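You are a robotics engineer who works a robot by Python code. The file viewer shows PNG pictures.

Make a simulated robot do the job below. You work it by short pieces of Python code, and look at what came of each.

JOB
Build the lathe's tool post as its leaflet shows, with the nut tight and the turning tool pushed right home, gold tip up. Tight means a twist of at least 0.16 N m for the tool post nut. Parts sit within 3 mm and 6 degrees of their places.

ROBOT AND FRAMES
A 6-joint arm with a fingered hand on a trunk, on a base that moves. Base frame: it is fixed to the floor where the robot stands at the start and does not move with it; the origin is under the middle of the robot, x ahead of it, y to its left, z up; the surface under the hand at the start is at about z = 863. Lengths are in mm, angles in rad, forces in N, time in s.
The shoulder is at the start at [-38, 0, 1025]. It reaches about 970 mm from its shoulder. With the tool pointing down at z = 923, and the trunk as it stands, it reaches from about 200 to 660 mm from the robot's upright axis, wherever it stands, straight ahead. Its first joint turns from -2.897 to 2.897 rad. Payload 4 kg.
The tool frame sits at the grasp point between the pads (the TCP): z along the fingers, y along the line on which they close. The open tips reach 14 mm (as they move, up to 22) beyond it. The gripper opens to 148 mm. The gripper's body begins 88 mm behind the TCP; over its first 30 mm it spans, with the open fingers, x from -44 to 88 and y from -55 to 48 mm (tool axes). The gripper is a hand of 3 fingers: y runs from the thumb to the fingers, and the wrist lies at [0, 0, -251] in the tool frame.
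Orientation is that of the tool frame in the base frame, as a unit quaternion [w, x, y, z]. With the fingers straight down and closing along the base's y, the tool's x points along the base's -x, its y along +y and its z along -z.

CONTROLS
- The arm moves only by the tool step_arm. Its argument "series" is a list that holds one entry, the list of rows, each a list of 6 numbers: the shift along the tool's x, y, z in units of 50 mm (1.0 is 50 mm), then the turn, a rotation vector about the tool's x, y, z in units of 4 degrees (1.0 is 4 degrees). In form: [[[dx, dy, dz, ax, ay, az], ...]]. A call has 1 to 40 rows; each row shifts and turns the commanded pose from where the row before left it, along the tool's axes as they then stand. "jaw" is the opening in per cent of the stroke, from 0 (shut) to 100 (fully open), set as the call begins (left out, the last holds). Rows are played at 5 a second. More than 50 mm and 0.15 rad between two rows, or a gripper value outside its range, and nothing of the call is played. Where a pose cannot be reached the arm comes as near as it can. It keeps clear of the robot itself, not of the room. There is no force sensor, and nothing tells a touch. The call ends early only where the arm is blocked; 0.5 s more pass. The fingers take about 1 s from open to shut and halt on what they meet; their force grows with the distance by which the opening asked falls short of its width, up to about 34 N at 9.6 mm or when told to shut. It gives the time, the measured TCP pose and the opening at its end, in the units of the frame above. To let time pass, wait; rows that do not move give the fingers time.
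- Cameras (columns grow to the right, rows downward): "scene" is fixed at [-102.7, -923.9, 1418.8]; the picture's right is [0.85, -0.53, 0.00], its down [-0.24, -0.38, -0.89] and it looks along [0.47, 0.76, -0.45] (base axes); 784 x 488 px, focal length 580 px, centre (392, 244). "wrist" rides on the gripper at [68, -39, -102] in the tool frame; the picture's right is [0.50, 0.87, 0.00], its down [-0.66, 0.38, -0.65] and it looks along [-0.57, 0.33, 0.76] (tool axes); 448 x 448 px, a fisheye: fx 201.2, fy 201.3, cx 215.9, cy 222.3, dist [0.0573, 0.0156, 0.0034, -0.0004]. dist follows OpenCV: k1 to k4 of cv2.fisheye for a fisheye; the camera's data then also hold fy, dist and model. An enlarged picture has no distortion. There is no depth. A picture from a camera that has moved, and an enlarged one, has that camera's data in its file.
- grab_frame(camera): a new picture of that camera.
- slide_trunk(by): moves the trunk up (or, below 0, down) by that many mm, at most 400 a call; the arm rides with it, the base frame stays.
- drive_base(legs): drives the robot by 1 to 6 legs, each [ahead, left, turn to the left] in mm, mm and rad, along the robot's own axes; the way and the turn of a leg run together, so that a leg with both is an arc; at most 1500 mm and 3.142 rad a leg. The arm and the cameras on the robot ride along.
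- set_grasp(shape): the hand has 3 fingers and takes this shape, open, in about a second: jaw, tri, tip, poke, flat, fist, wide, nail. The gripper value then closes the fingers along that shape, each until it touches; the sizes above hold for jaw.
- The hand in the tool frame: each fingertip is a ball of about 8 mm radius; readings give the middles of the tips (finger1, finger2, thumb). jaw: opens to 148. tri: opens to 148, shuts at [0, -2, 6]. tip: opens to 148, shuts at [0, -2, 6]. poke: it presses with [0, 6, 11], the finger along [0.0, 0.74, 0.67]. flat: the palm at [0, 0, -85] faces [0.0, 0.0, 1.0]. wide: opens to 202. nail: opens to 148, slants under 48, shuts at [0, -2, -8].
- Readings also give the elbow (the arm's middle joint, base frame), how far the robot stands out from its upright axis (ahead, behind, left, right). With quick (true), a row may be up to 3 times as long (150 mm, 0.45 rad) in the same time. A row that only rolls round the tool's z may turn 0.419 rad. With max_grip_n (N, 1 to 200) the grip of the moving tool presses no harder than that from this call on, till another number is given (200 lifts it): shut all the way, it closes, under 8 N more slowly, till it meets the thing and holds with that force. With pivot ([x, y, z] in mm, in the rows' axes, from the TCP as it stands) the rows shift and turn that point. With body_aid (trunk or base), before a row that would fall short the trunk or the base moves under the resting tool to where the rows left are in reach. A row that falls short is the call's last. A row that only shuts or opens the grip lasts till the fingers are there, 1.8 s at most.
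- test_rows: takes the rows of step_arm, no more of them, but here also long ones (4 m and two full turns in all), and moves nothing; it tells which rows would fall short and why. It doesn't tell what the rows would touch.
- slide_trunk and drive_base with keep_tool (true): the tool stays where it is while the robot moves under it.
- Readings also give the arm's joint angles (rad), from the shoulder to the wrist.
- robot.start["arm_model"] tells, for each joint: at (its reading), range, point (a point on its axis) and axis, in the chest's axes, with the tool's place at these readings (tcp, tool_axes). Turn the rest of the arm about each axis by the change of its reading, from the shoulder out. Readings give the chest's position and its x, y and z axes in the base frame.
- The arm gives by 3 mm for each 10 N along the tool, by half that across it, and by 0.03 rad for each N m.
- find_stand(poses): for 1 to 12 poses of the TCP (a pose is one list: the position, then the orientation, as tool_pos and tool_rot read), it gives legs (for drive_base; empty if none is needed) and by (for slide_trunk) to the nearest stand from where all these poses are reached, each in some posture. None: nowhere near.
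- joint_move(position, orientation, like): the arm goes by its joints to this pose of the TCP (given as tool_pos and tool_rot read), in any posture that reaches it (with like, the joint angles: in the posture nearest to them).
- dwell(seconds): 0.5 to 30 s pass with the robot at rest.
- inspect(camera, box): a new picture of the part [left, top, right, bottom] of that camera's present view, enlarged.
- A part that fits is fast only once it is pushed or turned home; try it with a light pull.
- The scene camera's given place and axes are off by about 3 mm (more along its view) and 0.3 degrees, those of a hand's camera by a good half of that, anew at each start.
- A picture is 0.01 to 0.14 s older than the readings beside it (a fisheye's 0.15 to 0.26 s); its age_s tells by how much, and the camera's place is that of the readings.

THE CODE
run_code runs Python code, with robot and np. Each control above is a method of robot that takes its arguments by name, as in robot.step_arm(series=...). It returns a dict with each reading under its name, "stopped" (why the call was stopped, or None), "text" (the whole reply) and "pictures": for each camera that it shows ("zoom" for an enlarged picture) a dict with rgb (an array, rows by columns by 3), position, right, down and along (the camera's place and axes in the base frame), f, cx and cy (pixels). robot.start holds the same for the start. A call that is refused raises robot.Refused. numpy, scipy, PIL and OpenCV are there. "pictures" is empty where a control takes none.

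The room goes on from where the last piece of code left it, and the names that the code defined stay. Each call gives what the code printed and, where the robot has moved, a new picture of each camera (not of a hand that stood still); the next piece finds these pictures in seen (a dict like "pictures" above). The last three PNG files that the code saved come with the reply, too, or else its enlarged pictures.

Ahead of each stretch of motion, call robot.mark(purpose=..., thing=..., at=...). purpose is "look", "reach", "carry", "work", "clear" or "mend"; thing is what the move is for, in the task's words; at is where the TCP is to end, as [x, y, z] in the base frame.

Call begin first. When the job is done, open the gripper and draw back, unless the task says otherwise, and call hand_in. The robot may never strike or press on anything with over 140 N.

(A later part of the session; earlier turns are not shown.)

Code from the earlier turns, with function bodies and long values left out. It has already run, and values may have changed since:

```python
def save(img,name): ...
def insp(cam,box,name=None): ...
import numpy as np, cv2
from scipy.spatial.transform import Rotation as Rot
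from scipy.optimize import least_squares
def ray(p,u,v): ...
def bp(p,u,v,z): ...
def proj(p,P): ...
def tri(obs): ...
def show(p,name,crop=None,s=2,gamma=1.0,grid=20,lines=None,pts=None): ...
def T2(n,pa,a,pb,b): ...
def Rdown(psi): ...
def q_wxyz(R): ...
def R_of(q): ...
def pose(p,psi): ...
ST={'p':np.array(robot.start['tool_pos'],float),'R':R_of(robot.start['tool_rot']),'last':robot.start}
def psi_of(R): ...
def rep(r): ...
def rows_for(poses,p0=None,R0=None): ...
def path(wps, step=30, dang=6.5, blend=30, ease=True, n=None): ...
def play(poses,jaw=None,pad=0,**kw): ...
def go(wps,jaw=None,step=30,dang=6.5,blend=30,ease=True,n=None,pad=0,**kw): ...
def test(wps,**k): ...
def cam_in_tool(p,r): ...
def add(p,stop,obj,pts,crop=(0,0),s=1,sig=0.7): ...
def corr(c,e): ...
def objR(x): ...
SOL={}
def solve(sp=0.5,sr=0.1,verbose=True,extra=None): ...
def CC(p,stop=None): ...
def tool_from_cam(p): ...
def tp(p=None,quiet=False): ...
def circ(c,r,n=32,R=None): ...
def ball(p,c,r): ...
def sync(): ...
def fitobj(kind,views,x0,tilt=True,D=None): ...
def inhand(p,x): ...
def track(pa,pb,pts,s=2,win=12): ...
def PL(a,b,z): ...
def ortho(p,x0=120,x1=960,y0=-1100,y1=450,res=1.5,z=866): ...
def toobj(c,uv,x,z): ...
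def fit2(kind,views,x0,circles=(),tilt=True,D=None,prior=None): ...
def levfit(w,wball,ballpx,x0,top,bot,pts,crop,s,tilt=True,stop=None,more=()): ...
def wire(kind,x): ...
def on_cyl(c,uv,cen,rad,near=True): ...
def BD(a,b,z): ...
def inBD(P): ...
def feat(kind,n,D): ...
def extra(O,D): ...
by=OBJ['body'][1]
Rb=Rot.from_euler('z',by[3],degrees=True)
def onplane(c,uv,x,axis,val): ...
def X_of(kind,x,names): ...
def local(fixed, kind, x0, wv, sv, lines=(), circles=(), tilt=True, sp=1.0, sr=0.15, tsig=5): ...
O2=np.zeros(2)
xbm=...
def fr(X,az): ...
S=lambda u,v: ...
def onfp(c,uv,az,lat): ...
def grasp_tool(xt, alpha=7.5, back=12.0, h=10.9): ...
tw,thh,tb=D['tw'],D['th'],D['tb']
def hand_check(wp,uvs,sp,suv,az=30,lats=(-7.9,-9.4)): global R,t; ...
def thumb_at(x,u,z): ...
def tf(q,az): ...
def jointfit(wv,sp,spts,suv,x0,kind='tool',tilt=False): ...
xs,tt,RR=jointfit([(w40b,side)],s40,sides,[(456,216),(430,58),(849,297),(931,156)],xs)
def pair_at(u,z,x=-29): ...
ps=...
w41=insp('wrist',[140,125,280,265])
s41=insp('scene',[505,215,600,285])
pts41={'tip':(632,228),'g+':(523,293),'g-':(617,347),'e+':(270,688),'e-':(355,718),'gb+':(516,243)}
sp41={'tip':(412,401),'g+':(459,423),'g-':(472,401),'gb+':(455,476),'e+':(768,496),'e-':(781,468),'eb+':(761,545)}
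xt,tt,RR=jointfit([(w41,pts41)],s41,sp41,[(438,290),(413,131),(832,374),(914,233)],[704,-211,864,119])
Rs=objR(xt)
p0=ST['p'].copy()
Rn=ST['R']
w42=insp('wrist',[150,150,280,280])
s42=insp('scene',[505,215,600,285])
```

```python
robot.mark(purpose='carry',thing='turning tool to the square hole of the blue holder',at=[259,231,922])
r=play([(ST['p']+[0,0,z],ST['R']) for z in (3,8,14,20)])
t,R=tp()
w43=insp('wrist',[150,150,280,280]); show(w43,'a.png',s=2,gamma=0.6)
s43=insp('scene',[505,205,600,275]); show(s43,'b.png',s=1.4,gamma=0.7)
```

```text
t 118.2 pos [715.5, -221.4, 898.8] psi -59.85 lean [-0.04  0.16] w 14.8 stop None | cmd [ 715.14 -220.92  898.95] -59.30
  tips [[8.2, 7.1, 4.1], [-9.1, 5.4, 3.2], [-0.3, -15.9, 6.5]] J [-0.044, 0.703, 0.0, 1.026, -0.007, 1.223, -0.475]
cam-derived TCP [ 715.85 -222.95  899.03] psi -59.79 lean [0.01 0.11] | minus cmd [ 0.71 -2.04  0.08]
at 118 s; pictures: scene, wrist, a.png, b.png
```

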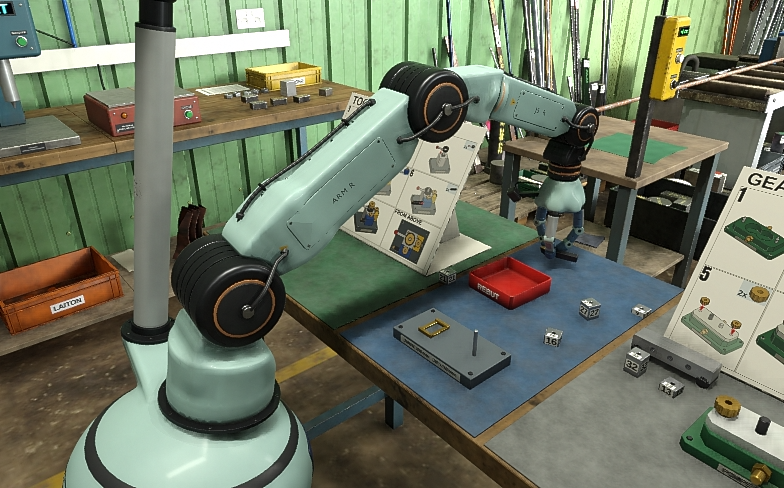

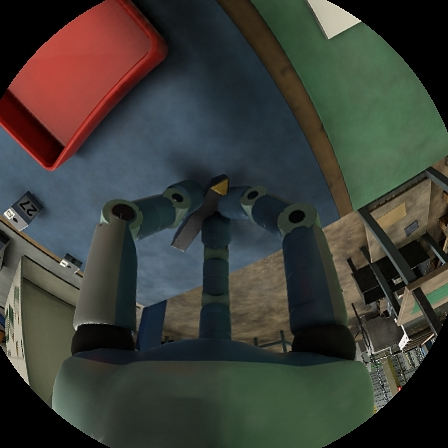

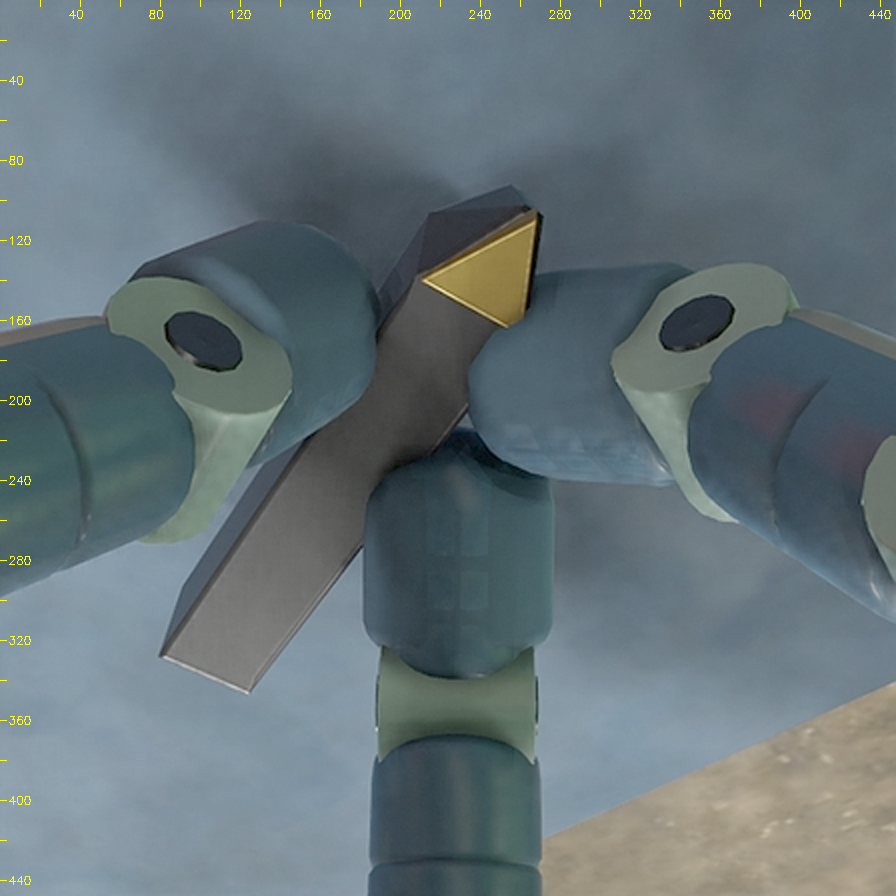

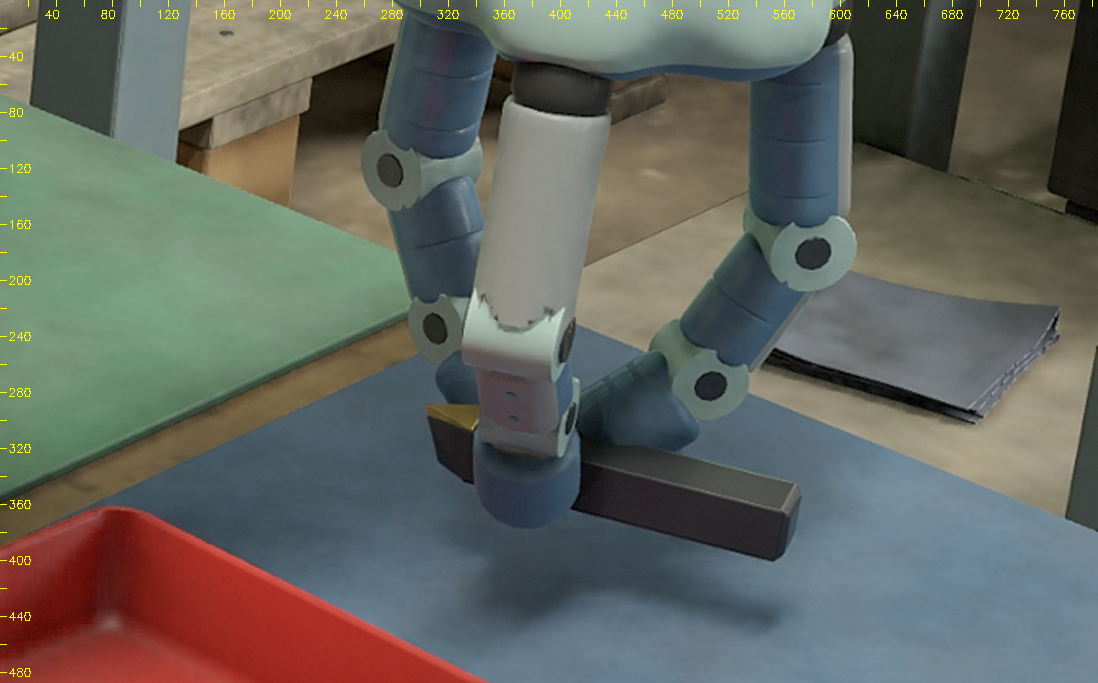

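```python
pts43={'tip':(536,211),'g+':(420,279),'e+':(161,654),'e-':(251,690),'gb+':(429,214),'eb+':(183,577)}
sp43={'tip':(427,404),'gb+':(472,483),'e+':(783,512),'e-':(797,483),'eb+':(774,561)}
def toolfit(w,pts,s,sp,x0):
    x,cm=local([],'tool',x0,[(w,pts,O2,2)],[(s,sp,O2,1.4)] if s else [],tsig=10,sp=1.0 if s else 0.01,sr=0.15 if s else 0.001)
    t,R=tool_from_cam(w); c0,c1=CC(w),cm(w)
    A0=np.array([c0[k] for k in('right','down','along')]).T; A1=np.array([c1[k] for k in('right','down','along')]).T; dR=Rot.from_matrix(A1@A0.T)
    t2=c1['position']+dR.apply(t-c0['position']); R2=dR*R
    pr=R2.inv().apply(x[:3]-t2); Rr=R2.inv()*objR(x); Ro=objR(x)
    print('in hand',pr,'axis',Rr.apply([1,0,0]).round(3).tolist(),'up',Rr.apply([0,0,1]).round(3).tolist(),'| pitch(tip up) %.1f roll(+y side up) %.1f'%(np.degrees(Ro.apply([1,0,0])[2]),np.degrees(Ro.apply([0,1,0])[2])))
    return x,pr,Rr,t2,R2
x43,pr,Rr,t2,R2=toolfit(w43,pts43,s43,sp43,[704,-212,885,120])
for v in r['fingertips']: print(objR(x43).inv().apply(t2+R2.apply(v)-x43[:3]))
r=robot.dwell(seconds=2); rep(r)
w44=insp('wrist',[150,150,280,280]); show(w44,'a.png',s=2,gamma=0.6)
s44=insp('scene',[505,205,600,275]); show(s44,'b.png',s=1.4,gamma=0.7)
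```

```text
cam corr [ 0.08 -0.75 -0.28 -0.01  0.03  0.01] obj [ 704.73 -211.99  885.16  119.32    3.5    -1.84] sd [0.77 0.61 0.52 0.21 0.37 0.57] rms 1.99 max 7.1
in hand [14.33 -3.86 13.62] axis [0.999, 0.015, -0.036] up [-0.035, -0.057, -0.998] | pitch(tip up) 2.2 roll(+y side up) -3.3
[ -5.62 -11.58   9.09]
[-22.9  -10.23  10.69]
[-14.54  11.37   8.3 ]
t 120.2 pos [715.5, -221.4, 898.6] psi -59.85 lean [-0.04  0.16] w 14.9 stop None | cmd [ 715.14 -220.92  898.95] -59.30
  tips [[8.2, 7.1, 4.1], [-9.1, 5.4, 3.2], [-0.3, -15.9, 6.5]] J [-0.044, 0.703, 0.0, 1.025, -0.007, 1.223, -0.475]
at 120 s; pictures: scene, wrist, a.png, b.png
```

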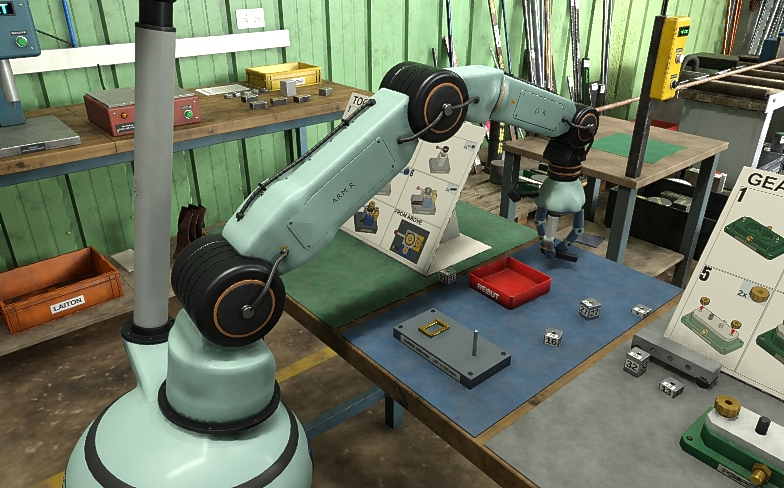

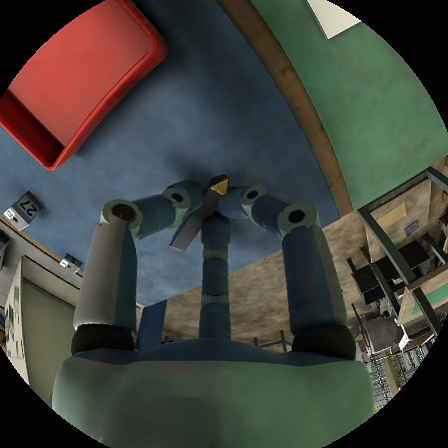

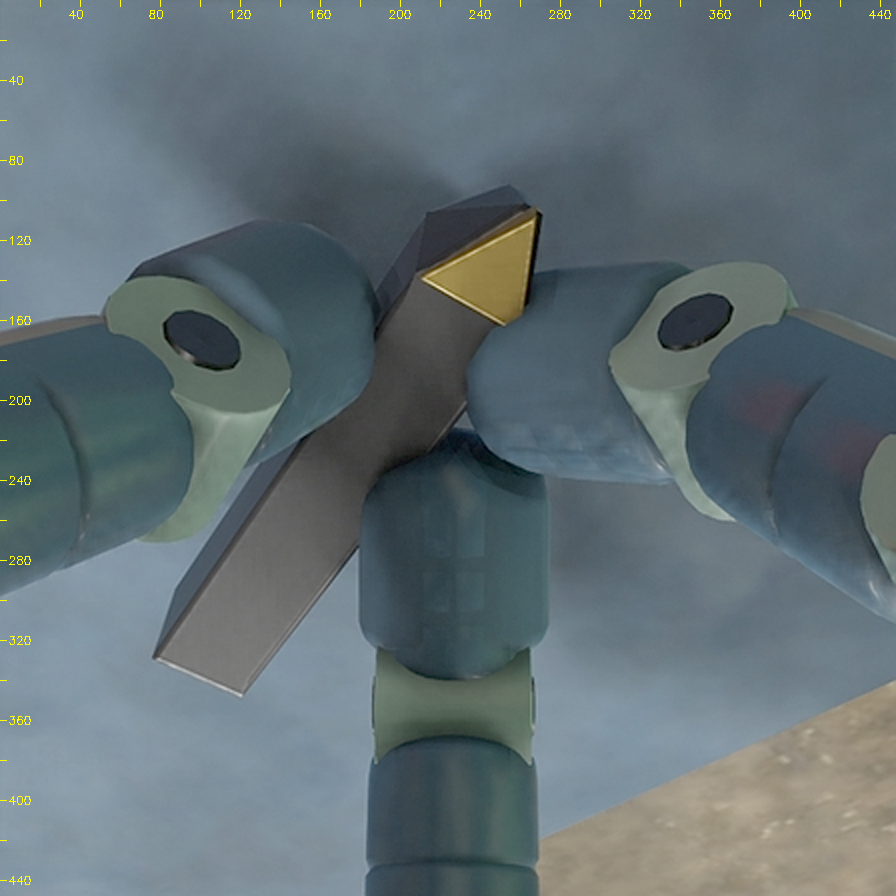

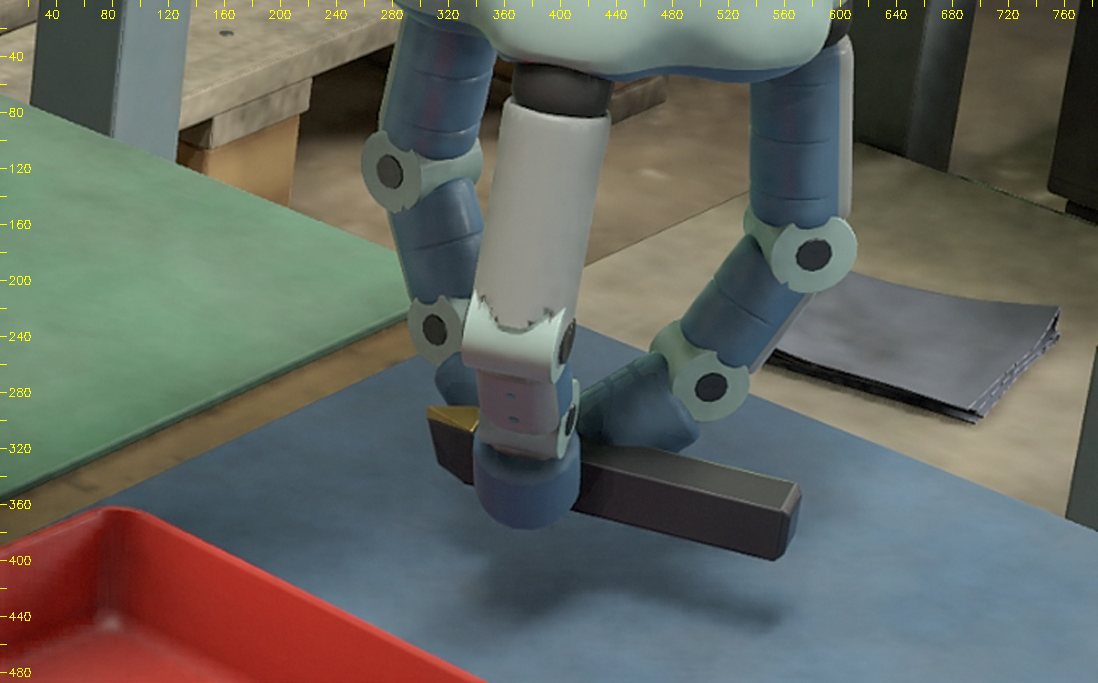

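```python
def toolfit(w,pts,s,sp,x0,lines=()):
    x,cm=local([],'tool',x0,[(w,pts,O2,2)],[(s,sp,O2,1.4)] if s else [],lines=lines,tsig=10,sp=1.0 if s else 0.01,sr=0.15 if s else 0.001)
    t2,R2=hand_of(w,cm)
    pr=R2.inv().apply(x[:3]-t2); Rr=R2.inv()*objR(x); Ro=objR(x)
    print('in hand',pr,'axis',Rr.apply([1,0,0]).round(3).tolist(),'up',Rr.apply([0,0,1]).round(3).tolist(),'| pitch(tip up) %.1f roll(+y side up) %.1f'%(np.degrees(Ro.apply([1,0,0])[2]),np.degrees(Ro.apply([0,1,0])[2])))
    return x,pr,Rr,t2,R2
def hand_of(w,cm):
    t,R=tool_from_cam(w); c0,c1=CC(w),cm(w)
    A0=np.array([c0[k] for k in('right','down','along')]).T; A1=np.array([c1[k] for k in('right','down','along')]).T; dR=Rot.from_matrix(A1@A0.T)
    return c1['position']+dR.apply(t-c0['position']),dR*R
pts44={'tip':(534,211),'g+':(418,278),'e+':(154,656),'e-':(244,692),'gb+':(427,213)}
x44,pr,Rr,t2,R2=toolfit(w44,pts44,s44,sp43,x43,lines=[(w44,True,['gb+','eb+'],[(178,590),(235,505),(378,285)],O2,2)])
t,R=tool_from_cam(w44)
qd1=onfp(CC(w44),(695/2,322/2),30,-7.9); qdt=onfp(CC(w44),(202/2,339/2),-90,7.9)
Wf=robot.grab_frame(camera='wrist')['pictures']['wrist']
qm1=onfp(CC(Wf),(296.5,216),30,-9.4); qmt=onfp(CC(Wf),(120,213),-90,9.4); print(qd1,qm1,qdt,qmt)
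def finger_pts(az,rb,zb,qd,qm):
    P=[]; 
    def seg(a,b,rad,hw,n=6):
        for s_ in np.linspace(0,1,n):
            c=np.array(a)*(1-s_)+np.array(b)*s_
            for an in np.linspace(0,2*np.pi,16,endpoint=False):
                for l in (-hw,0,hw): P.append(tf((c[0]+rad*np.cos(an),l,c[1]+rad*np.sin(an)),az))
    for s_ in np.linspace(0,0.62,5):   # pad: round, 9.5 mm
        c=np.array([rb+1,zb])*(1-s_)+np.array([qd[0],qd[2]])*s_
        for an in np.linspace(0,2*np.pi,16,endpoint=False):
            for el in (-1.2,-0.6,0,0.6,1.2): P.append(tf((c[0]+9.5*np.cos(an)*np.cos(el),10*np.sin(el),c[1]+9.5*np.sin(an)*np.cos(el)),az))
    d=(qd[0],qd[2]); m=(qm[0],qm[2]); seg(d,d,8,7.9,1); seg(d,m,8.3,7.5,8); seg(m,m,10,9.4,1); seg(m,(32,-92),9,8,8)
    return np.array(P)
def sd_box(P,lo,hi):
    q=np.maximum(np.array(lo)-P,P-np.array(hi)); return np.linalg.norm(np.maximum(q,0),axis=1)+np.minimum(q.max(1),0)
def sd_cyl(P,c,r,z0,z1):
    q=np.stack([np.hypot(P[:,0]-c[0],P[:,1]-c[1])-r,np.maximum(z0-P[:,2],P[:,2]-z1)],1); return np.linalg.norm(np.maximum(q,0),axis=1)+np.minimum(q.max(1),0)
def sd_cap(P,a,b,r):
    a,b=np.array(a,float),np.array(b,float); s=np.clip((P-a)@(b-a)/((b-a)@(b-a)+1e-9),0,1); return np.linalg.norm(P-a-s[:,None]*(b-a),axis=1)-r
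def clearance(Pw):
    P=Rb.inv().apply(Pw-[by[0],by[1],0]); zt=by[2]+50
    d={'blue':sd_box(P,(-56,-24,899),(-24.5,23,928.7)),'body':sd_box(P,(-23.75,-23.75,886),(23.75,23.75,zt)),'disc':sd_cyl(P,(-38.3,-0.6),11.7,zt,zt+6),'ring':sd_cyl(P,(0,0),19.7,zt,zt+11.4),
       'handle':sd_cap(P,(0,19,zt+7),(0,64.3,zt+20),4),'ball':sd_cap(P,(0,64.3,zt+20),(0,64.3,zt+20),7.5),'plate':sd_box(P,(-58,-62,864),(45,62,888)),'table':P[:,2]-864.5}
    return {k:round(float(v.min()),1) for k,v in d.items()}
HP=np.vstack([finger_pts(30,10.8,4,qd1,qm1),finger_pts(150,10.6,3.2,qd1,qm1),finger_pts(-90,15.9,6.5,qdt,qmt)])
Rh=objR(xbm); HOLE=X_of('blue',xbm,[(-7.25,23.44,14.35)])[0]
BUTT=-(tb+1.5)
def insert_pose(depth,pr,Rr,droll=0,dz=0):
    Rt=Rh*Rot.from_euler('z',90,degrees=True)*Rot.from_euler('x',droll,degrees=True)
    org=HOLE-Rh.apply([0,depth,0])-Rt.apply([BUTT,0,thh/2])+[0,0,dz]
    Rn=Rt*Rr.inv(); return org-Rn.apply(pr),Rn
for dr in (0,-2):
  for dep in (-8,0,8,11,13,15,17):
    p,Rn=insert_pose(dep,pr,Rr,dr); print(dr,dep,inBD(p),np.degrees(Rb.inv().apply(Rn.apply([0,0,-1]))[:2]),clearance(p+Rn.apply(HP)))
```

```text
cam corr [-0.22 -0.74  0.17  0.05  0.01  0.04] obj [ 704.43 -212.33  885.38  119.1     3.69   -2.64] sd [0.76 0.6  0.53 0.21 0.37 0.5 ] rms 1.69 max 7.0
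in hand [14.55 -4.19 12.89] axis [0.999, 0.018, -0.031] up [-0.03, -0.071, -0.997] | pitch(tip up) 1.9 roll(+y side up) -4.1
[ 28.92  -7.9  -11.98] [ 44.87  -9.4  -41.21] [ 26.91   7.9  -12.85] [ 48.95   9.4  -41.53]
0 -8 [-40.33  80.56 921.22] [2.56 1.08] {'blue': 21.2, 'body': 17.3, 'disc': 28.7, 'ring': 19.0, 'handle': 1.7, 'ball': 7.4, 'plate': 21.8, 'table': 41.5}
0 0 [-40.31  72.56 921.12] [2.56 1.08] {'blue': 13.8, 'body': 10.1, 'disc': 22.9, 'ring': 13.4, 'handle': 2.6, 'ball': 13.1, 'plate': 20.1, 'table': 41.4}
0 8 [-40.28  64.56 921.02] [2.56 1.08] {'blue': 6.7, 'body': 2.8, 'disc': 16.8, 'ring': 8.0, 'handle': 3.9, 'ball': 19.8, 'plate': 17.9, 'table': 41.3}
0 11 [-40.27  61.56 920.99] [2.56 1.08] {'blue': 3.8, 'body': 1.8, 'disc': 14.5, 'ring': 6.1, 'handle': 4.5, 'ball': 20.4, 'plate': 17.8, 'table': 41.3}
0 13 [-40.26  59.56 920.96] [2.56 1.08] {'blue': 1.9, 'body': 1.6, 'disc': 13.0, 'ring': 4.6, 'handle': 4.9, 'ball': 18.7, 'plate': 17.7, 'table': 41.2}
0 15 [-40.25  57.56 920.94] [2.56 1.08] {'blue': 1.0, 'body': 0.4, 'disc': 11.5, 'ring': 3.3, 'handle': 5.0, 'ball': 17.0, 'plate': 17.7, 'table': 41.2}
0 17 [-40.25  55.56 920.91] [2.56 1.08] {'blue': -1.0, 'body': -1.5, 'disc': 10.0, 'ring': 2.0, 'handle': 5.1, 'ball': 15.4, 'plate': 17.7, 'table': 41.2}
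-2 -8 [-40.59  80.56 921.39] [0.56 1.07] {'blue': 21.5, 'body': 17.6, 'disc': 28.5, 'ring': 20.2, 'handle': 3.5, 'ball': 8.9, 'plate': 22.2, 'table': 41.1}
-2 0 [-40.56  72.56 921.3 ] [0.56 1.07] {'blue': 14.1, 'body': 10.5, 'disc': 22.6, 'ring': 14.4, 'handle': 4.5, 'ball': 14.2, 'plate': 19.7, 'table': 41.0}
-2 8 [-40.53  64.56 921.2 ] [0.56 1.07] {'blue': 6.8, 'body': 3.6, 'disc': 16.4, 'ring': 9.4, 'handle': 5.8, 'ball': 20.6, 'plate': 17.5, 'table': 40.9}
-2 11 [-40.52  61.56 921.16] [0.56 1.07] {'blue': 4.0, 'body': 2.7, 'disc': 14.0, 'ring': 7.2, 'handle': 6.2, 'ball': 21.0, 'plate': 17.3, 'table': 40.8}
-2 13 [-40.51  59.56 921.14] [0.56 1.07] {'blue': 2.4, 'body': 2.4, 'disc': 12.4, 'ring': 5.9, 'handle': 6.3, 'ball': 19.6, 'plate': 17.3, 'table': 40.8}
-2 15 [-40.51  57.56 921.11] [0.56 1.07] {'blue': 1.0, 'body': 0.4, 'disc': 10.8, 'ring': 4.5, 'handle': 6.4, 'ball': 17.9, 'plate': 17.3, 'table': 40.8}
-2 17 [-40.5   55.56 921.09] [0.56 1.07] {'blue': -1.0, 'body': -1.2, 'disc': 9.3, 'ring': 3.1, 'handle': 6.5, 'ball': 16.3, 'plate': 17.3, 'table': 40.8}
at 120 s; pictures: none, as the robot has not moved
```

```python
import inspect as _i
print(ST)
print(insert_pose(-8,pr,Rr,droll=-2))
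print(HOLE,Rh,BUTT)
print(seen.keys())
```

```text
{'p': array([ 715.14, -220.92,  898.95]), 'R': Rotation.from_matrix(array([[-0.51,  0.86,  0.  ],
                            [ 0.86,  0.51,  0.  ],
                            [-0.  ,  0.  , -1.  ]])), 'last': {'stopped': None, 'text': 't: 120.2\ntool_pos: [715.5, -221.4, 898.6]\ntool_rot: [-0.001, 0.499, 0.867, 0.001]\ngripper_width: 14.9\nshape: jaw\nfingertips: [[8.2, 7.1, 4.1], [-9.1, 5.4, 3.2], [-0.3, -15.9, 6.5]]\njoint angles: [-0.044, 0.703, 0.0, 1.025, -0.007, 1.223, -0.475]\nelbow: [376.0, -237.3, 1231.3]\ntrunk travel left (down, up): [-175.0, 142.0]\nrobot x, y, heading: [102.0, -253.9, 0.009]\nstands out: [669.0, 313.0, 360.0, 260.0]\nchest position: [34.0, -254.0, 1030.1]\nchest axes: [[0.9822, 0.0068, -0.1875], [-0.0069, 1.0, 0.0], [0.1875, 0.0013, 0.9823]]', 't': 120.2, 'tool_pos': [715.5, -221.4, 898.6], 'tool_rot': [-0.001, 0.499, 0.867, 0.001], 'gripper_width': 14.9, 'shape': 'jaw', 'fingertips': [[8.2, 7.1, 4.1], [-9.1, 5.4, 3.2], [-0.3, -15.9, 6.5]], 'joint angles': [-0.044, 0.703, 0.0, 1.025, -0.007, 1.223, -0.475], 'elbow': [376.0, -237.3, 1231.3], 'trunk travel left (down, up)': [-175.0, 142.0], 'robot x, y, heading': [102.0, -253.9, 0.009], 'stands out': [669.0, 313.0, 360.0, 260.0], 'chest position': [34.0, -254.0, 1030.1], 'chest axes': [[0.9822, 0.0068, -0.1875], [-0.0069, 1.0, 0.0], [0.1875, 0.0013, 0.9823]], 'pictures': {}}}
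(array([260.35, 240.31, 921.39]), Rotation.from_matrix(array([[-0.18,  0.98, -0.01],
                            [ 0.98,  0.18, -0.02],
                            [-0.02, -0.01, -1.  ]])))
[264.59 182.36 913.32] Rotation.from_matrix(array([[ 0.99, -0.16, -0.02],
                            [ 0.16,  0.99, -0.02],
                            [ 0.03,  0.01,  1.  ]])) -64.05565680954153
dict_keys(['scene', 'wrist'])
at 120 s; pictures: none, as the robot has not moved
```

```python
show(seen['scene'],'a.png',s=1.5); show(seen['wrist'],'b.png',s=1.5)
```

```text
at 120 s; pictures: a.png, b.png
```

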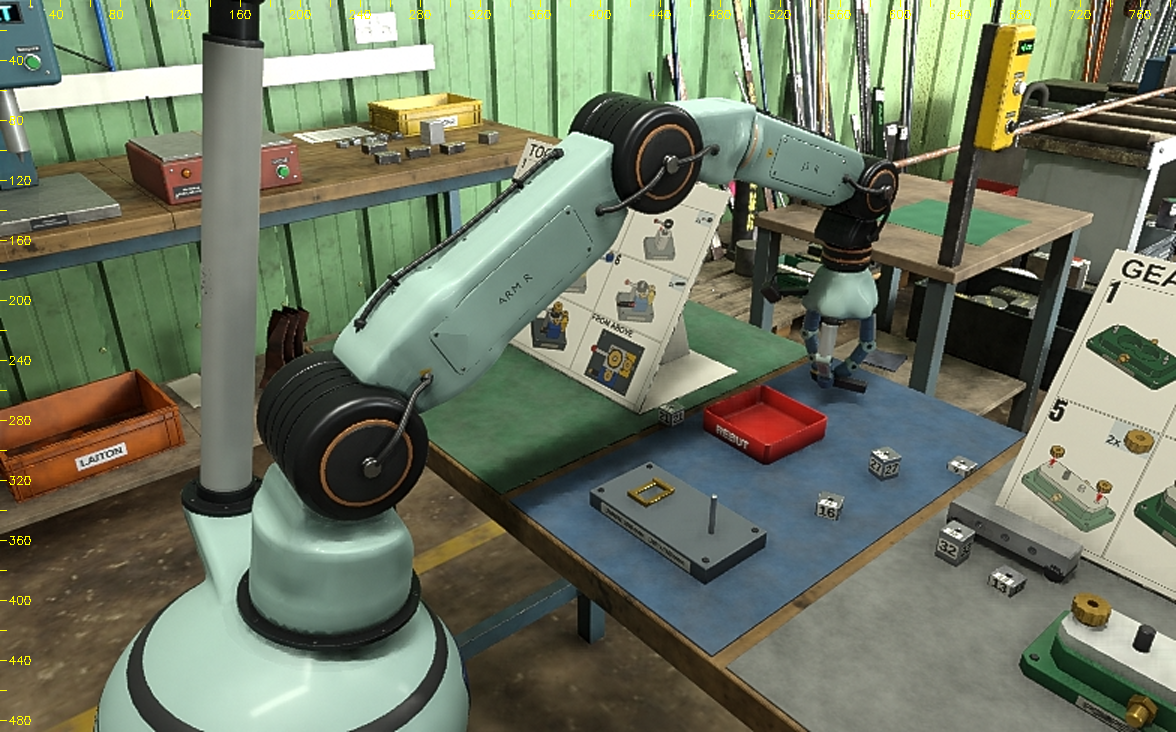

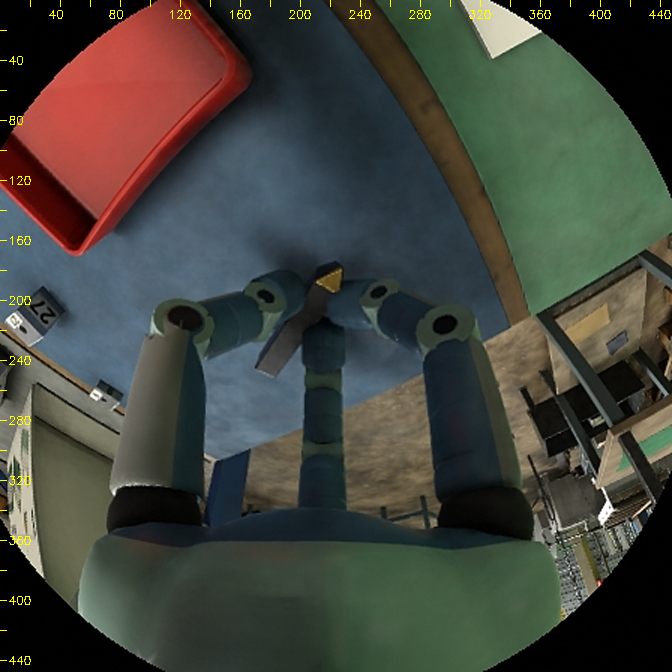

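```python
pI,RI=insert_pose(-9,pr,Rr,droll=-2)
wps=[((706,-221,985),Rdown(-60)),((430,-200,1000),Rdown(-68)),((252,170,1000),Rdown(-79)),(pI+[-1.5,6,45],RI),(pI+[-1.2,-0.5,2],RI)]
ps=path(wps,step=34,blend=45)
print(len(ps))
toolpts=np.array([(x,y,z) for x in np.linspace(BUTT,11,16) for y in(-5.85,5.85) for z in (0,11.7)])
for p,R in ps[-14:]:
    c=clearance(R.apply(HP)+p); ct=clearance(R.apply(Rr.apply(toolpts)+pr)+p)
    print(p.round(0),min(c,key=c.get),min(c.values()),'| tool',min(ct,key=ct.get),min(ct.values()))
print(robot.test_rows(series=[rows_for(ps)])['text'])
```

```text
29
[ 370.  -76. 1000.] table 119.5 | tool table 120.2
[ 356.  -46. 1000.] table 119.5 | tool table 120.2
[ 341.  -16. 1000.] table 119.5 | tool table 120.2
[ 327.   14. 1000.] ring 114.3 | tool ring 115.4
[ 312.   44. 1000.] ring 88.9 | tool ring 87.5
[ 298.   75. 1000.] ring 68.2 | tool ring 64.2
[ 283.  105. 1000.] ring 51.6 | tool disc 49.2
[ 269.  135. 1000.] disc 44.0 | tool disc 45.0
[259. 165. 997.] disc 41.6 | tool disc 41.1
[255. 195. 988.] disc 36.7 | tool disc 32.0
[257. 226. 976.] ball 26.6 | tool disc 20.6
[259. 244. 956.] ball 11.0 | tool blue 17.2
[259. 242. 934.] handle 9.0 | tool blue 10.0
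[259. 241. 923.] handle 5.4 | tool blue 8.2
every row is in reach
fingertips at the last pose, as now bent (base frame): [[268.0, 251.0, 920.0], [270.0, 234.0, 921.0], [246.0, 239.0, 918.0]]
at 120 s; pictures: scene, wrist
```

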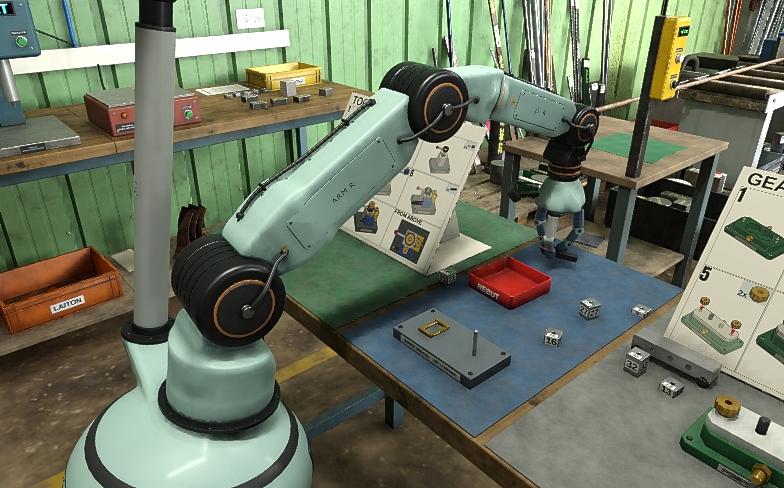

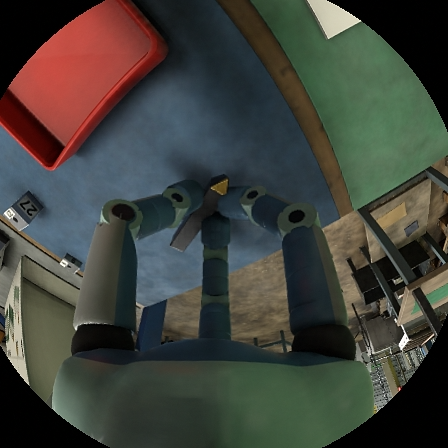

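```python
robot.mark(purpose='carry',thing='turning tool',at=[float(v) for v in pI.round(0)])
r=go(wps,step=30,blend=45)
w45=robot.grab_frame(camera='wrist')['pictures']['wrist']
z45=insp('wrist',[140,150,300,310],'z.png')
```

```text
t 127.2 pos [261.6, 243.9, 923.5] psi -80.03 lean [-0.55 -1.19] w 15.3 stop None | cmd [258.99 240.79 923.41] -79.90
  tips [[8.7, 6.8, 3.4], [-9.0, 6.5, 2.8], [-0.3, -15.9, 6.5]] J [-1.237, 0.482, 0.0, 1.578, -0.204, 1.051, 1.173]
at 127 s; pictures: scene, wrist, z.png
```

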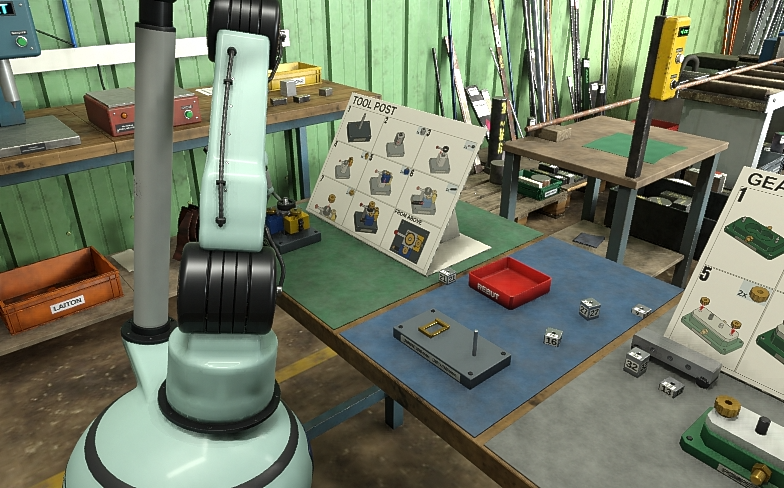

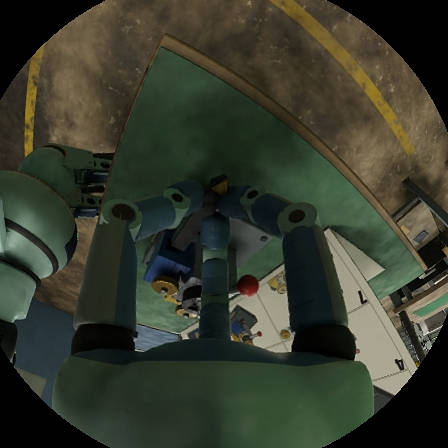

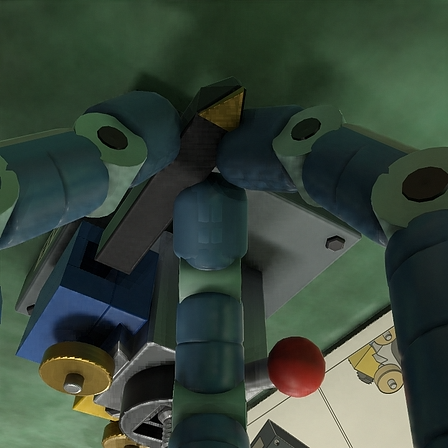

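```python
w45a=insp('wrist',[150,150,280,280])
w45b=insp('wrist',[140,205,225,290])
t,R=tool_from_cam(w45a)
def toolwire(org,Ro):
    D=SOL['D']; w=D['tw']; h=D['th']
    top=np.array([(-D['tb'],w,h),(0,w,h),(D['tl'],0,h),(0,-w,h),(-D['tb'],-w,h),(-D['tb'],w,h)]); bot=top*[1,1,0]
    return [Ro.apply(top)+org,Ro.apply(bot)+org]
def holewire():
    return [Rh.apply(np.array([(6.4,0,6.4),(-6.4,0,6.4),(-6.4,0,-6.4),(6.4,0,-6.4),(6.4,0,6.4)]))+HOLE]
L=toolwire(R.apply(pr)+t,R*Rr)+[(l,(0,255,255)) for l in holewire()+wire('blue',xbm)]
show(CC(w45a),'a.png',s=2,gamma=0.55,lines=L)
show(CC(w45b),'b.png',s=2,gamma=0.5)
show(CC(w45a),'c.png',s=2,gamma=0.55)
print(SOL['D'])
```

```text
{'bh': np.float64(50.029084528685225), 'bw': np.float64(23.75), 'dd': np.float64(30.940490485967256), 'dw': np.float64(15.879372785815027), 'dz': np.float64(47.83473070046225), 'sw': np.float64(10.927936645700948), 'sz': np.float64(57.62301615736553), 'pn': np.float64(15.996013882019644), 'pa': np.float64(43.07890599380272), 'pb': np.float64(53.89083319075408), 'so': np.float64(6.4572389132474495), 'st': np.float64(70.80972911845645), 'ph': np.float64(22.3), 'yl': np.float64(23.437266851096304), 'yo': np.float64(12.895917926886902), 'yi': np.float64(12.74825182605562), 'yh': np.float64(29.656440534865613), 'ys': np.float64(47.42904779467892), 'ysl': np.float64(11.763699708326108), 'ysd': np.float64(16.765956752112896), 'ysb': np.float64(5.72033972767343), 'uo': np.float64(17.831691159219368), 'ui': np.float64(12.747222446870248), 'lq': np.float64(11.574510590417939), 'lh': np.float64(11.38994806782782), 'lbx': np.float64(64.29097991291259), 'lbz': np.float64(20.01031022616365), 'tl': np.float64(11.028465142210036), 'tw': np.float64(5.798776560094843), 'th': np.float64(11.868339146230703), 'tb': np.float64(62.55565680954153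)}
at 127 s; pictures: a.png, b.png, c.png
```

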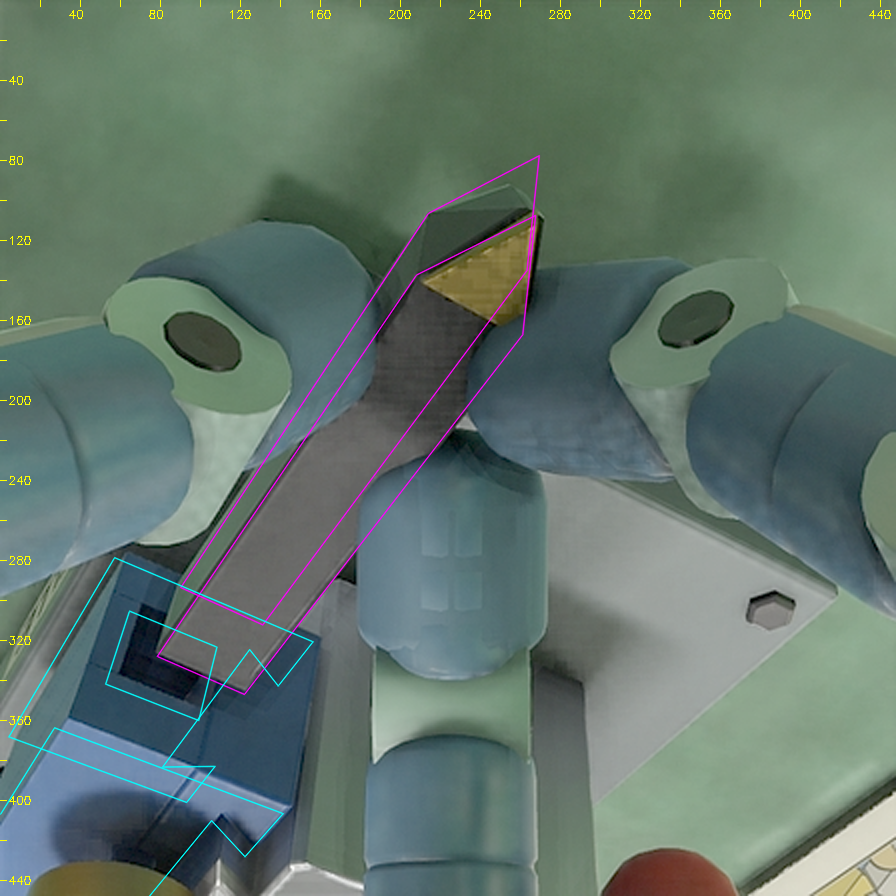

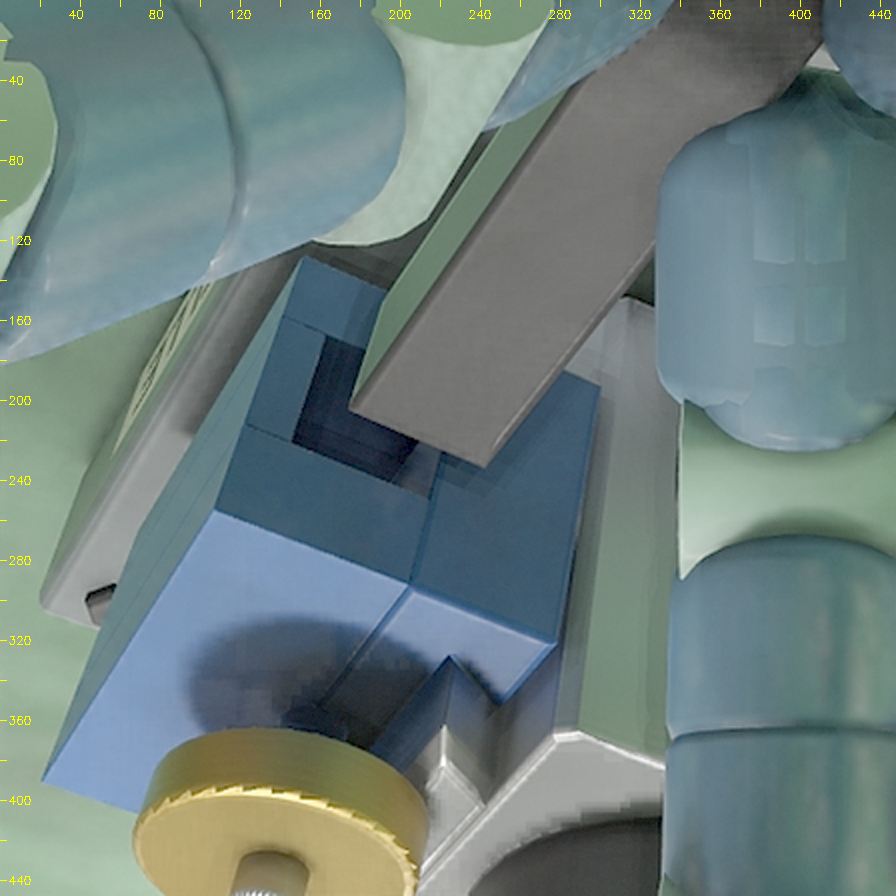

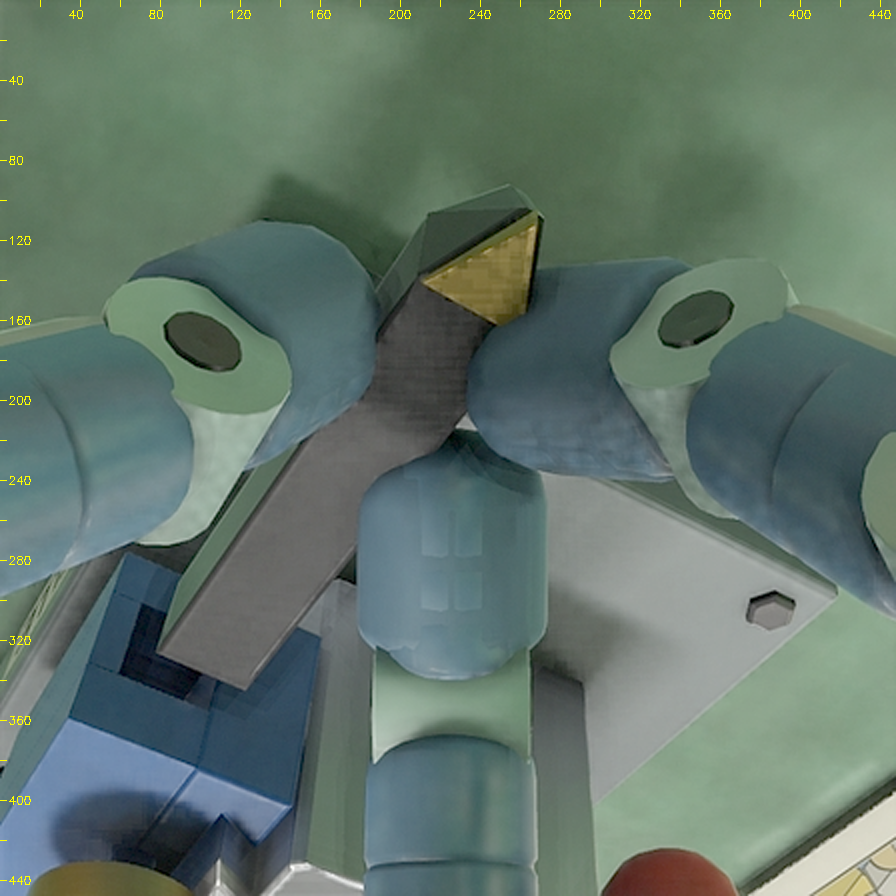

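```python
w45c=insp('wrist',[160,220,204,264])
show(CC(w45c),'a.png',s=2,gamma=0.5)
w45d=insp('wrist',[195,168,239,212])
show(CC(w45d),'b.png',s=2,gamma=0.5)
```

```text
at 127 s; pictures: a.png, b.png
```

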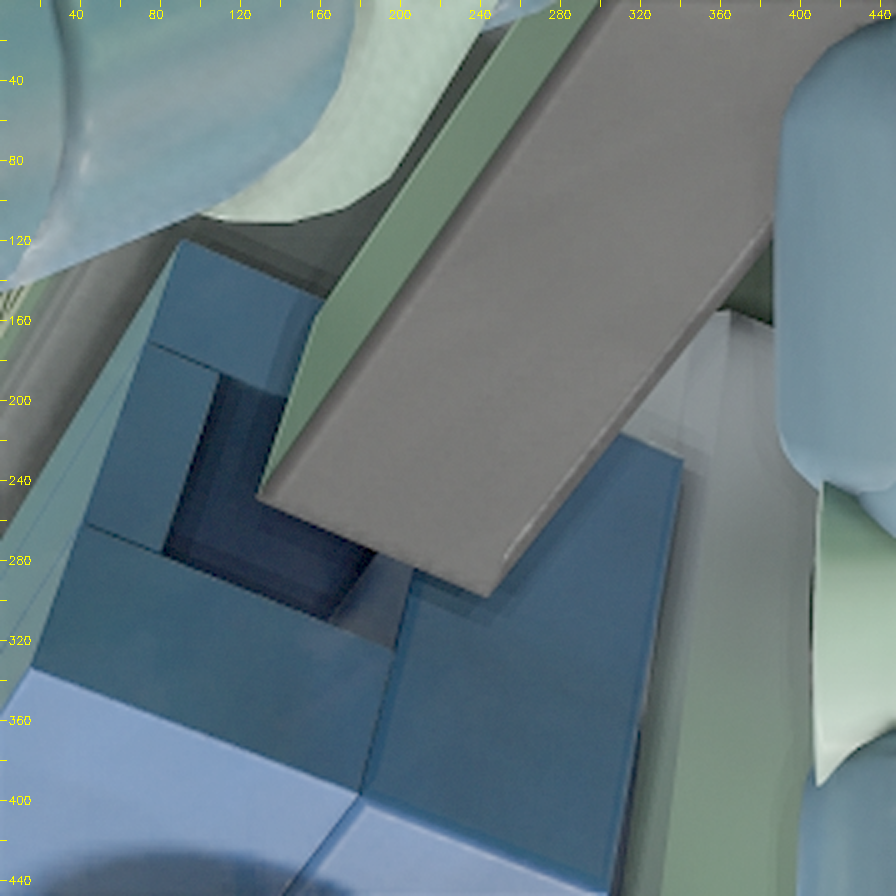

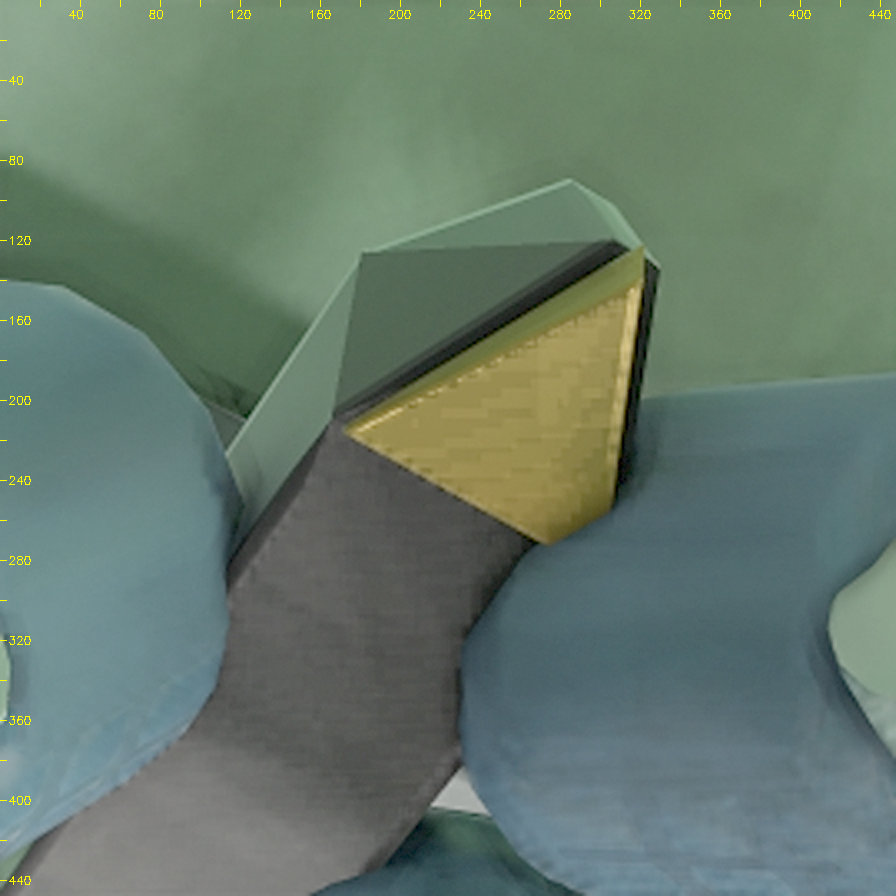

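```python
def pfit(kind,views,x0,lines=(),tsig=None,D=None):
    def res(x):
        o=[]
        for p,pts in views: o.append((proj(CC(p),X_of(kind,x,pts))-np.array(list(pts.values()))/2).ravel()/(CC(p)['f']/900))
        for p,ends,uvs in lines:
            A,B=proj(CC(p),X_of(kind,x,ends)); n=np.array([B[1]-A[1],A[0]-B[0]]); n/=np.linalg.norm(n)
            o.append((np.array(uvs)/2-A)@n/(CC(p)['f']/900))
        if tsig: o.append((x[4:6]-np.array(x0[4:6]))/tsig)
        return np.concatenate(o)
    s=least_squares(res,np.array(x0,float)); sd=np.sqrt(np.diag(np.linalg.inv(s.jac.T@s.jac)))
    print(kind,s.x,'sd',sd,'res',res(s.x).round(1).tolist()); return s.x
print(w45c['f'],w45b['f'])
xb5=pfit('blue',[(w45c,{'ot+':(31,666),'ob+':(184,240),'ib+':(684,459),'it+':(607,893)}),(w45b,{'ot+':(216,510),'ob+':(305,256),'it+':(557,644),'ib+':(600,387),'ot-':(42,779)})],xbm,tsig=1.0)
for uv in [(162,553),(219,373),(394,650)]:
    print(onplane(CC(w45c),np.array(uv)/2,xb5,1,23.44))
org=R.apply(pr)+t; Ro=R*Rr
yaw=np.degrees(np.arctan2(*Ro.apply([1,0,0])[[1,0]])); rv=np.degrees((Ro*Rot.from_euler('z',-yaw,degrees=True)).as_rotvec())
xt0=np.r_[org,yaw,rv[:2]]; print(xt0)
xt5=pfit('tool',[(w45c,{'e+':(256,497),'eb+':(316,316),'e-':(488,598)}),(w45d,{'g+':(331,418),'gb+':(362,254)})],xt0,
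   lines=[(w45c,['e-','g-'],[(620,434),(775,240)]),(w45c,['eb+','gb+'],[(515,22)]),(w45d,['eb+','gb+'],[(226,456)]),(w45d,['e-','g-'],[(460,766),(385,870)])])
def rel(xt,xb):
    Rb_=objR(xb); Rt=objR(xt); th=SOL['D']['th']
    f=lambda q: Rb_.inv().apply(Rt.apply(q)+xt[:3]-xb[:3])
    print('butt centre',f([BUTT,0,th/2]),'shoulder centre',f([0,0,th/2]),'axis',np.degrees(Rb_.inv().apply(Rt.apply([1,0,0]))),'up',np.degrees(Rb_.inv().apply(Rt.apply([0,0,1]))))
rel(xt5,xb5); rel(xt0,xb5)
print('in hand',R.inv().apply(xt5[:3]-t),(R.inv()*objR(xt5)).as_matrix().T)
```

```text
1671.2 990.8
blue [277.26 160.42 897.07   8.65   0.65  -1.81] sd [0.21 0.4  0.34 0.26 0.25 0.24] res [0.4, 0.6, -0.2, 0.4, 0.1, 0.6, 0.6, 0.1, -0.6, -0.4, -0.5, 0.1, -0.2, -0.6, 0.5, -0.3, -0.2, -0.5, -0.3, -0.5]
[-13.72  23.44  20.33]
[-13.81  23.44   7.76]
[-1.02 23.44 20.49]
[255.64 256.69 912.29  98.85   1.34  -3.21]
tool [254.76 258.14 914.98  98.87   3.05  -2.  ] sd [0.29 0.42 0.77 0.14 0.41 0.52] res [0.6, 1.2, 0.7, 0.2, -0.6, -0.1, 0.4, 1.4, 0.6, -1.2, -0.8, -0.9, 0.5, -0.2, 0.4, -1.2]
butt centre [-6.81 35.87 20.81] shoulder centre [-7.01 99.87 23.43] axis [-0.19 57.25  2.34] up [-0.55 -2.34 57.25]
butt centre [-6.32 34.43 20.21] shoulder centre [-6.55 98.48 20.73] axis [-0.2  57.29  0.46] up [-1.49 -0.47 57.27]
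in hand [16.09 -4.84 10.18] [[ 1.    0.02 -0.06]
 [ 0.02 -1.    0.05]
 [-0.06 -0.06 -1.  ]]
at 127 s; pictures: none, as the robot has not moved
```

```python
print(t,ST['p'])
HC=np.array([-7.35,23.44,14.15])
def align(xt,xb,gap,dx=0,dz=0,pitch=0.0,roll=0.0,yaw=0.0,rot=1.0):
    Rb_=objR(xb); Rt=objR(xt); th=SOL['D']['th']
    Rg=Rb_*Rot.from_euler('z',90+yaw,degrees=True)*Rot.from_euler('y',-pitch,degrees=True)*Rot.from_euler('x',roll,degrees=True)
    dR=Rot.from_rotvec((Rg*Rt.inv()).as_rotvec()*rot)
    b0=Rt.apply([BUTT,0,th/2])+xt[:3]; b1=Rb_.apply(HC+[dx,gap,dz])+xb[:3]
    return lambda p,R_:(b1+dR.apply(p-b0),dR*R_)
for roll in (0,-1):
  for gap in (3,-5,-10,-13,-15):
    f=align(xt5,xb5,gap,pitch=0.7,roll=roll)
    pa,Ra=f(t,R); off=xb5[:3]-xbm[:3]
    print(roll,gap,(pa-t).round(1),np.degrees((Ra*R.inv()).as_rotvec()).round(2),clearance(Ra.apply(HP)+pa-off))
```

```text
[262.38 243.31 925.36] [258.99 240.79 923.41]
0 3 [ 1.3 -9.1 -8.2] [-1.7   0.31 -0.22] {'blue': 15.5, 'body': 11.7, 'disc': 24.2, 'ring': 15.4, 'handle': 2.5, 'ball': 11.3, 'plate': 18.3, 'table': 38.9}
0 -5 [  2.5 -17.   -8.2] [-1.7   0.31 -0.22] {'blue': 8.2, 'body': 4.5, 'disc': 18.4, 'ring': 9.3, 'handle': 3.6, 'ball': 17.6, 'plate': 15.7, 'table': 38.8}
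0 -10 [  3.3 -22.   -8.3] [-1.7   0.31 -0.22] {'blue': 3.6, 'body': 1.3, 'disc': 14.5, 'ring': 6.5, 'handle': 4.5, 'ball': 20.8, 'plate': 15.3, 'table': 38.8}
0 -13 [  3.7 -24.9  -8.3] [-1.7   0.31 -0.22] {'blue': 0.6, 'body': 0.6, 'disc': 12.2, 'ring': 4.3, 'handle': 5.1, 'ball': 18.2, 'plate': 15.3, 'table': 38.8}
0 -15 [  4.  -26.9  -8.3] [-1.7   0.31 -0.22] {'blue': -0.0, 'body': -0.5, 'disc': 10.7, 'ring': 2.7, 'handle': 5.3, 'ball': 16.6, 'plate': 15.3, 'table': 38.8}
-1 3 [ 1.2 -9.1 -8.1] [-1.55 -0.68 -0.26] {'blue': 15.6, 'body': 11.9, 'disc': 24.1, 'ring': 15.9, 'handle': 3.3, 'ball': 11.8, 'plate': 18.1, 'table': 38.7}
-1 -5 [  2.4 -17.   -8.1] [-1.55 -0.68 -0.26] {'blue': 8.4, 'body': 4.7, 'disc': 18.2, 'ring': 10.0, 'handle': 4.5, 'ball': 18.2, 'plate': 15.5, 'table': 38.6}
-1 -10 [  3.2 -22.   -8.2] [-1.55 -0.68 -0.26] {'blue': 3.6, 'body': 1.9, 'disc': 14.2, 'ring': 7.0, 'handle': 5.4, 'ball': 21.2, 'plate': 15.1, 'table': 38.6}
-1 -13 [  3.6 -25.   -8.2] [-1.55 -0.68 -0.26] {'blue': 0.8, 'body': 1.1, 'disc': 11.9, 'ring': 4.8, 'handle': 5.9, 'ball': 18.7, 'plate': 15.1, 'table': 38.6}
-1 -15 [  3.9 -26.9  -8.2] [-1.55 -0.68 -0.26] {'blue': -0.0, 'body': -0.5, 'disc': 10.4, 'ring': 3.3, 'handle': 6.0, 'ball': 17.1, 'plate': 15.1, 'table': 38.6}
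at 127 s; pictures: none, as the robot has not moved
```

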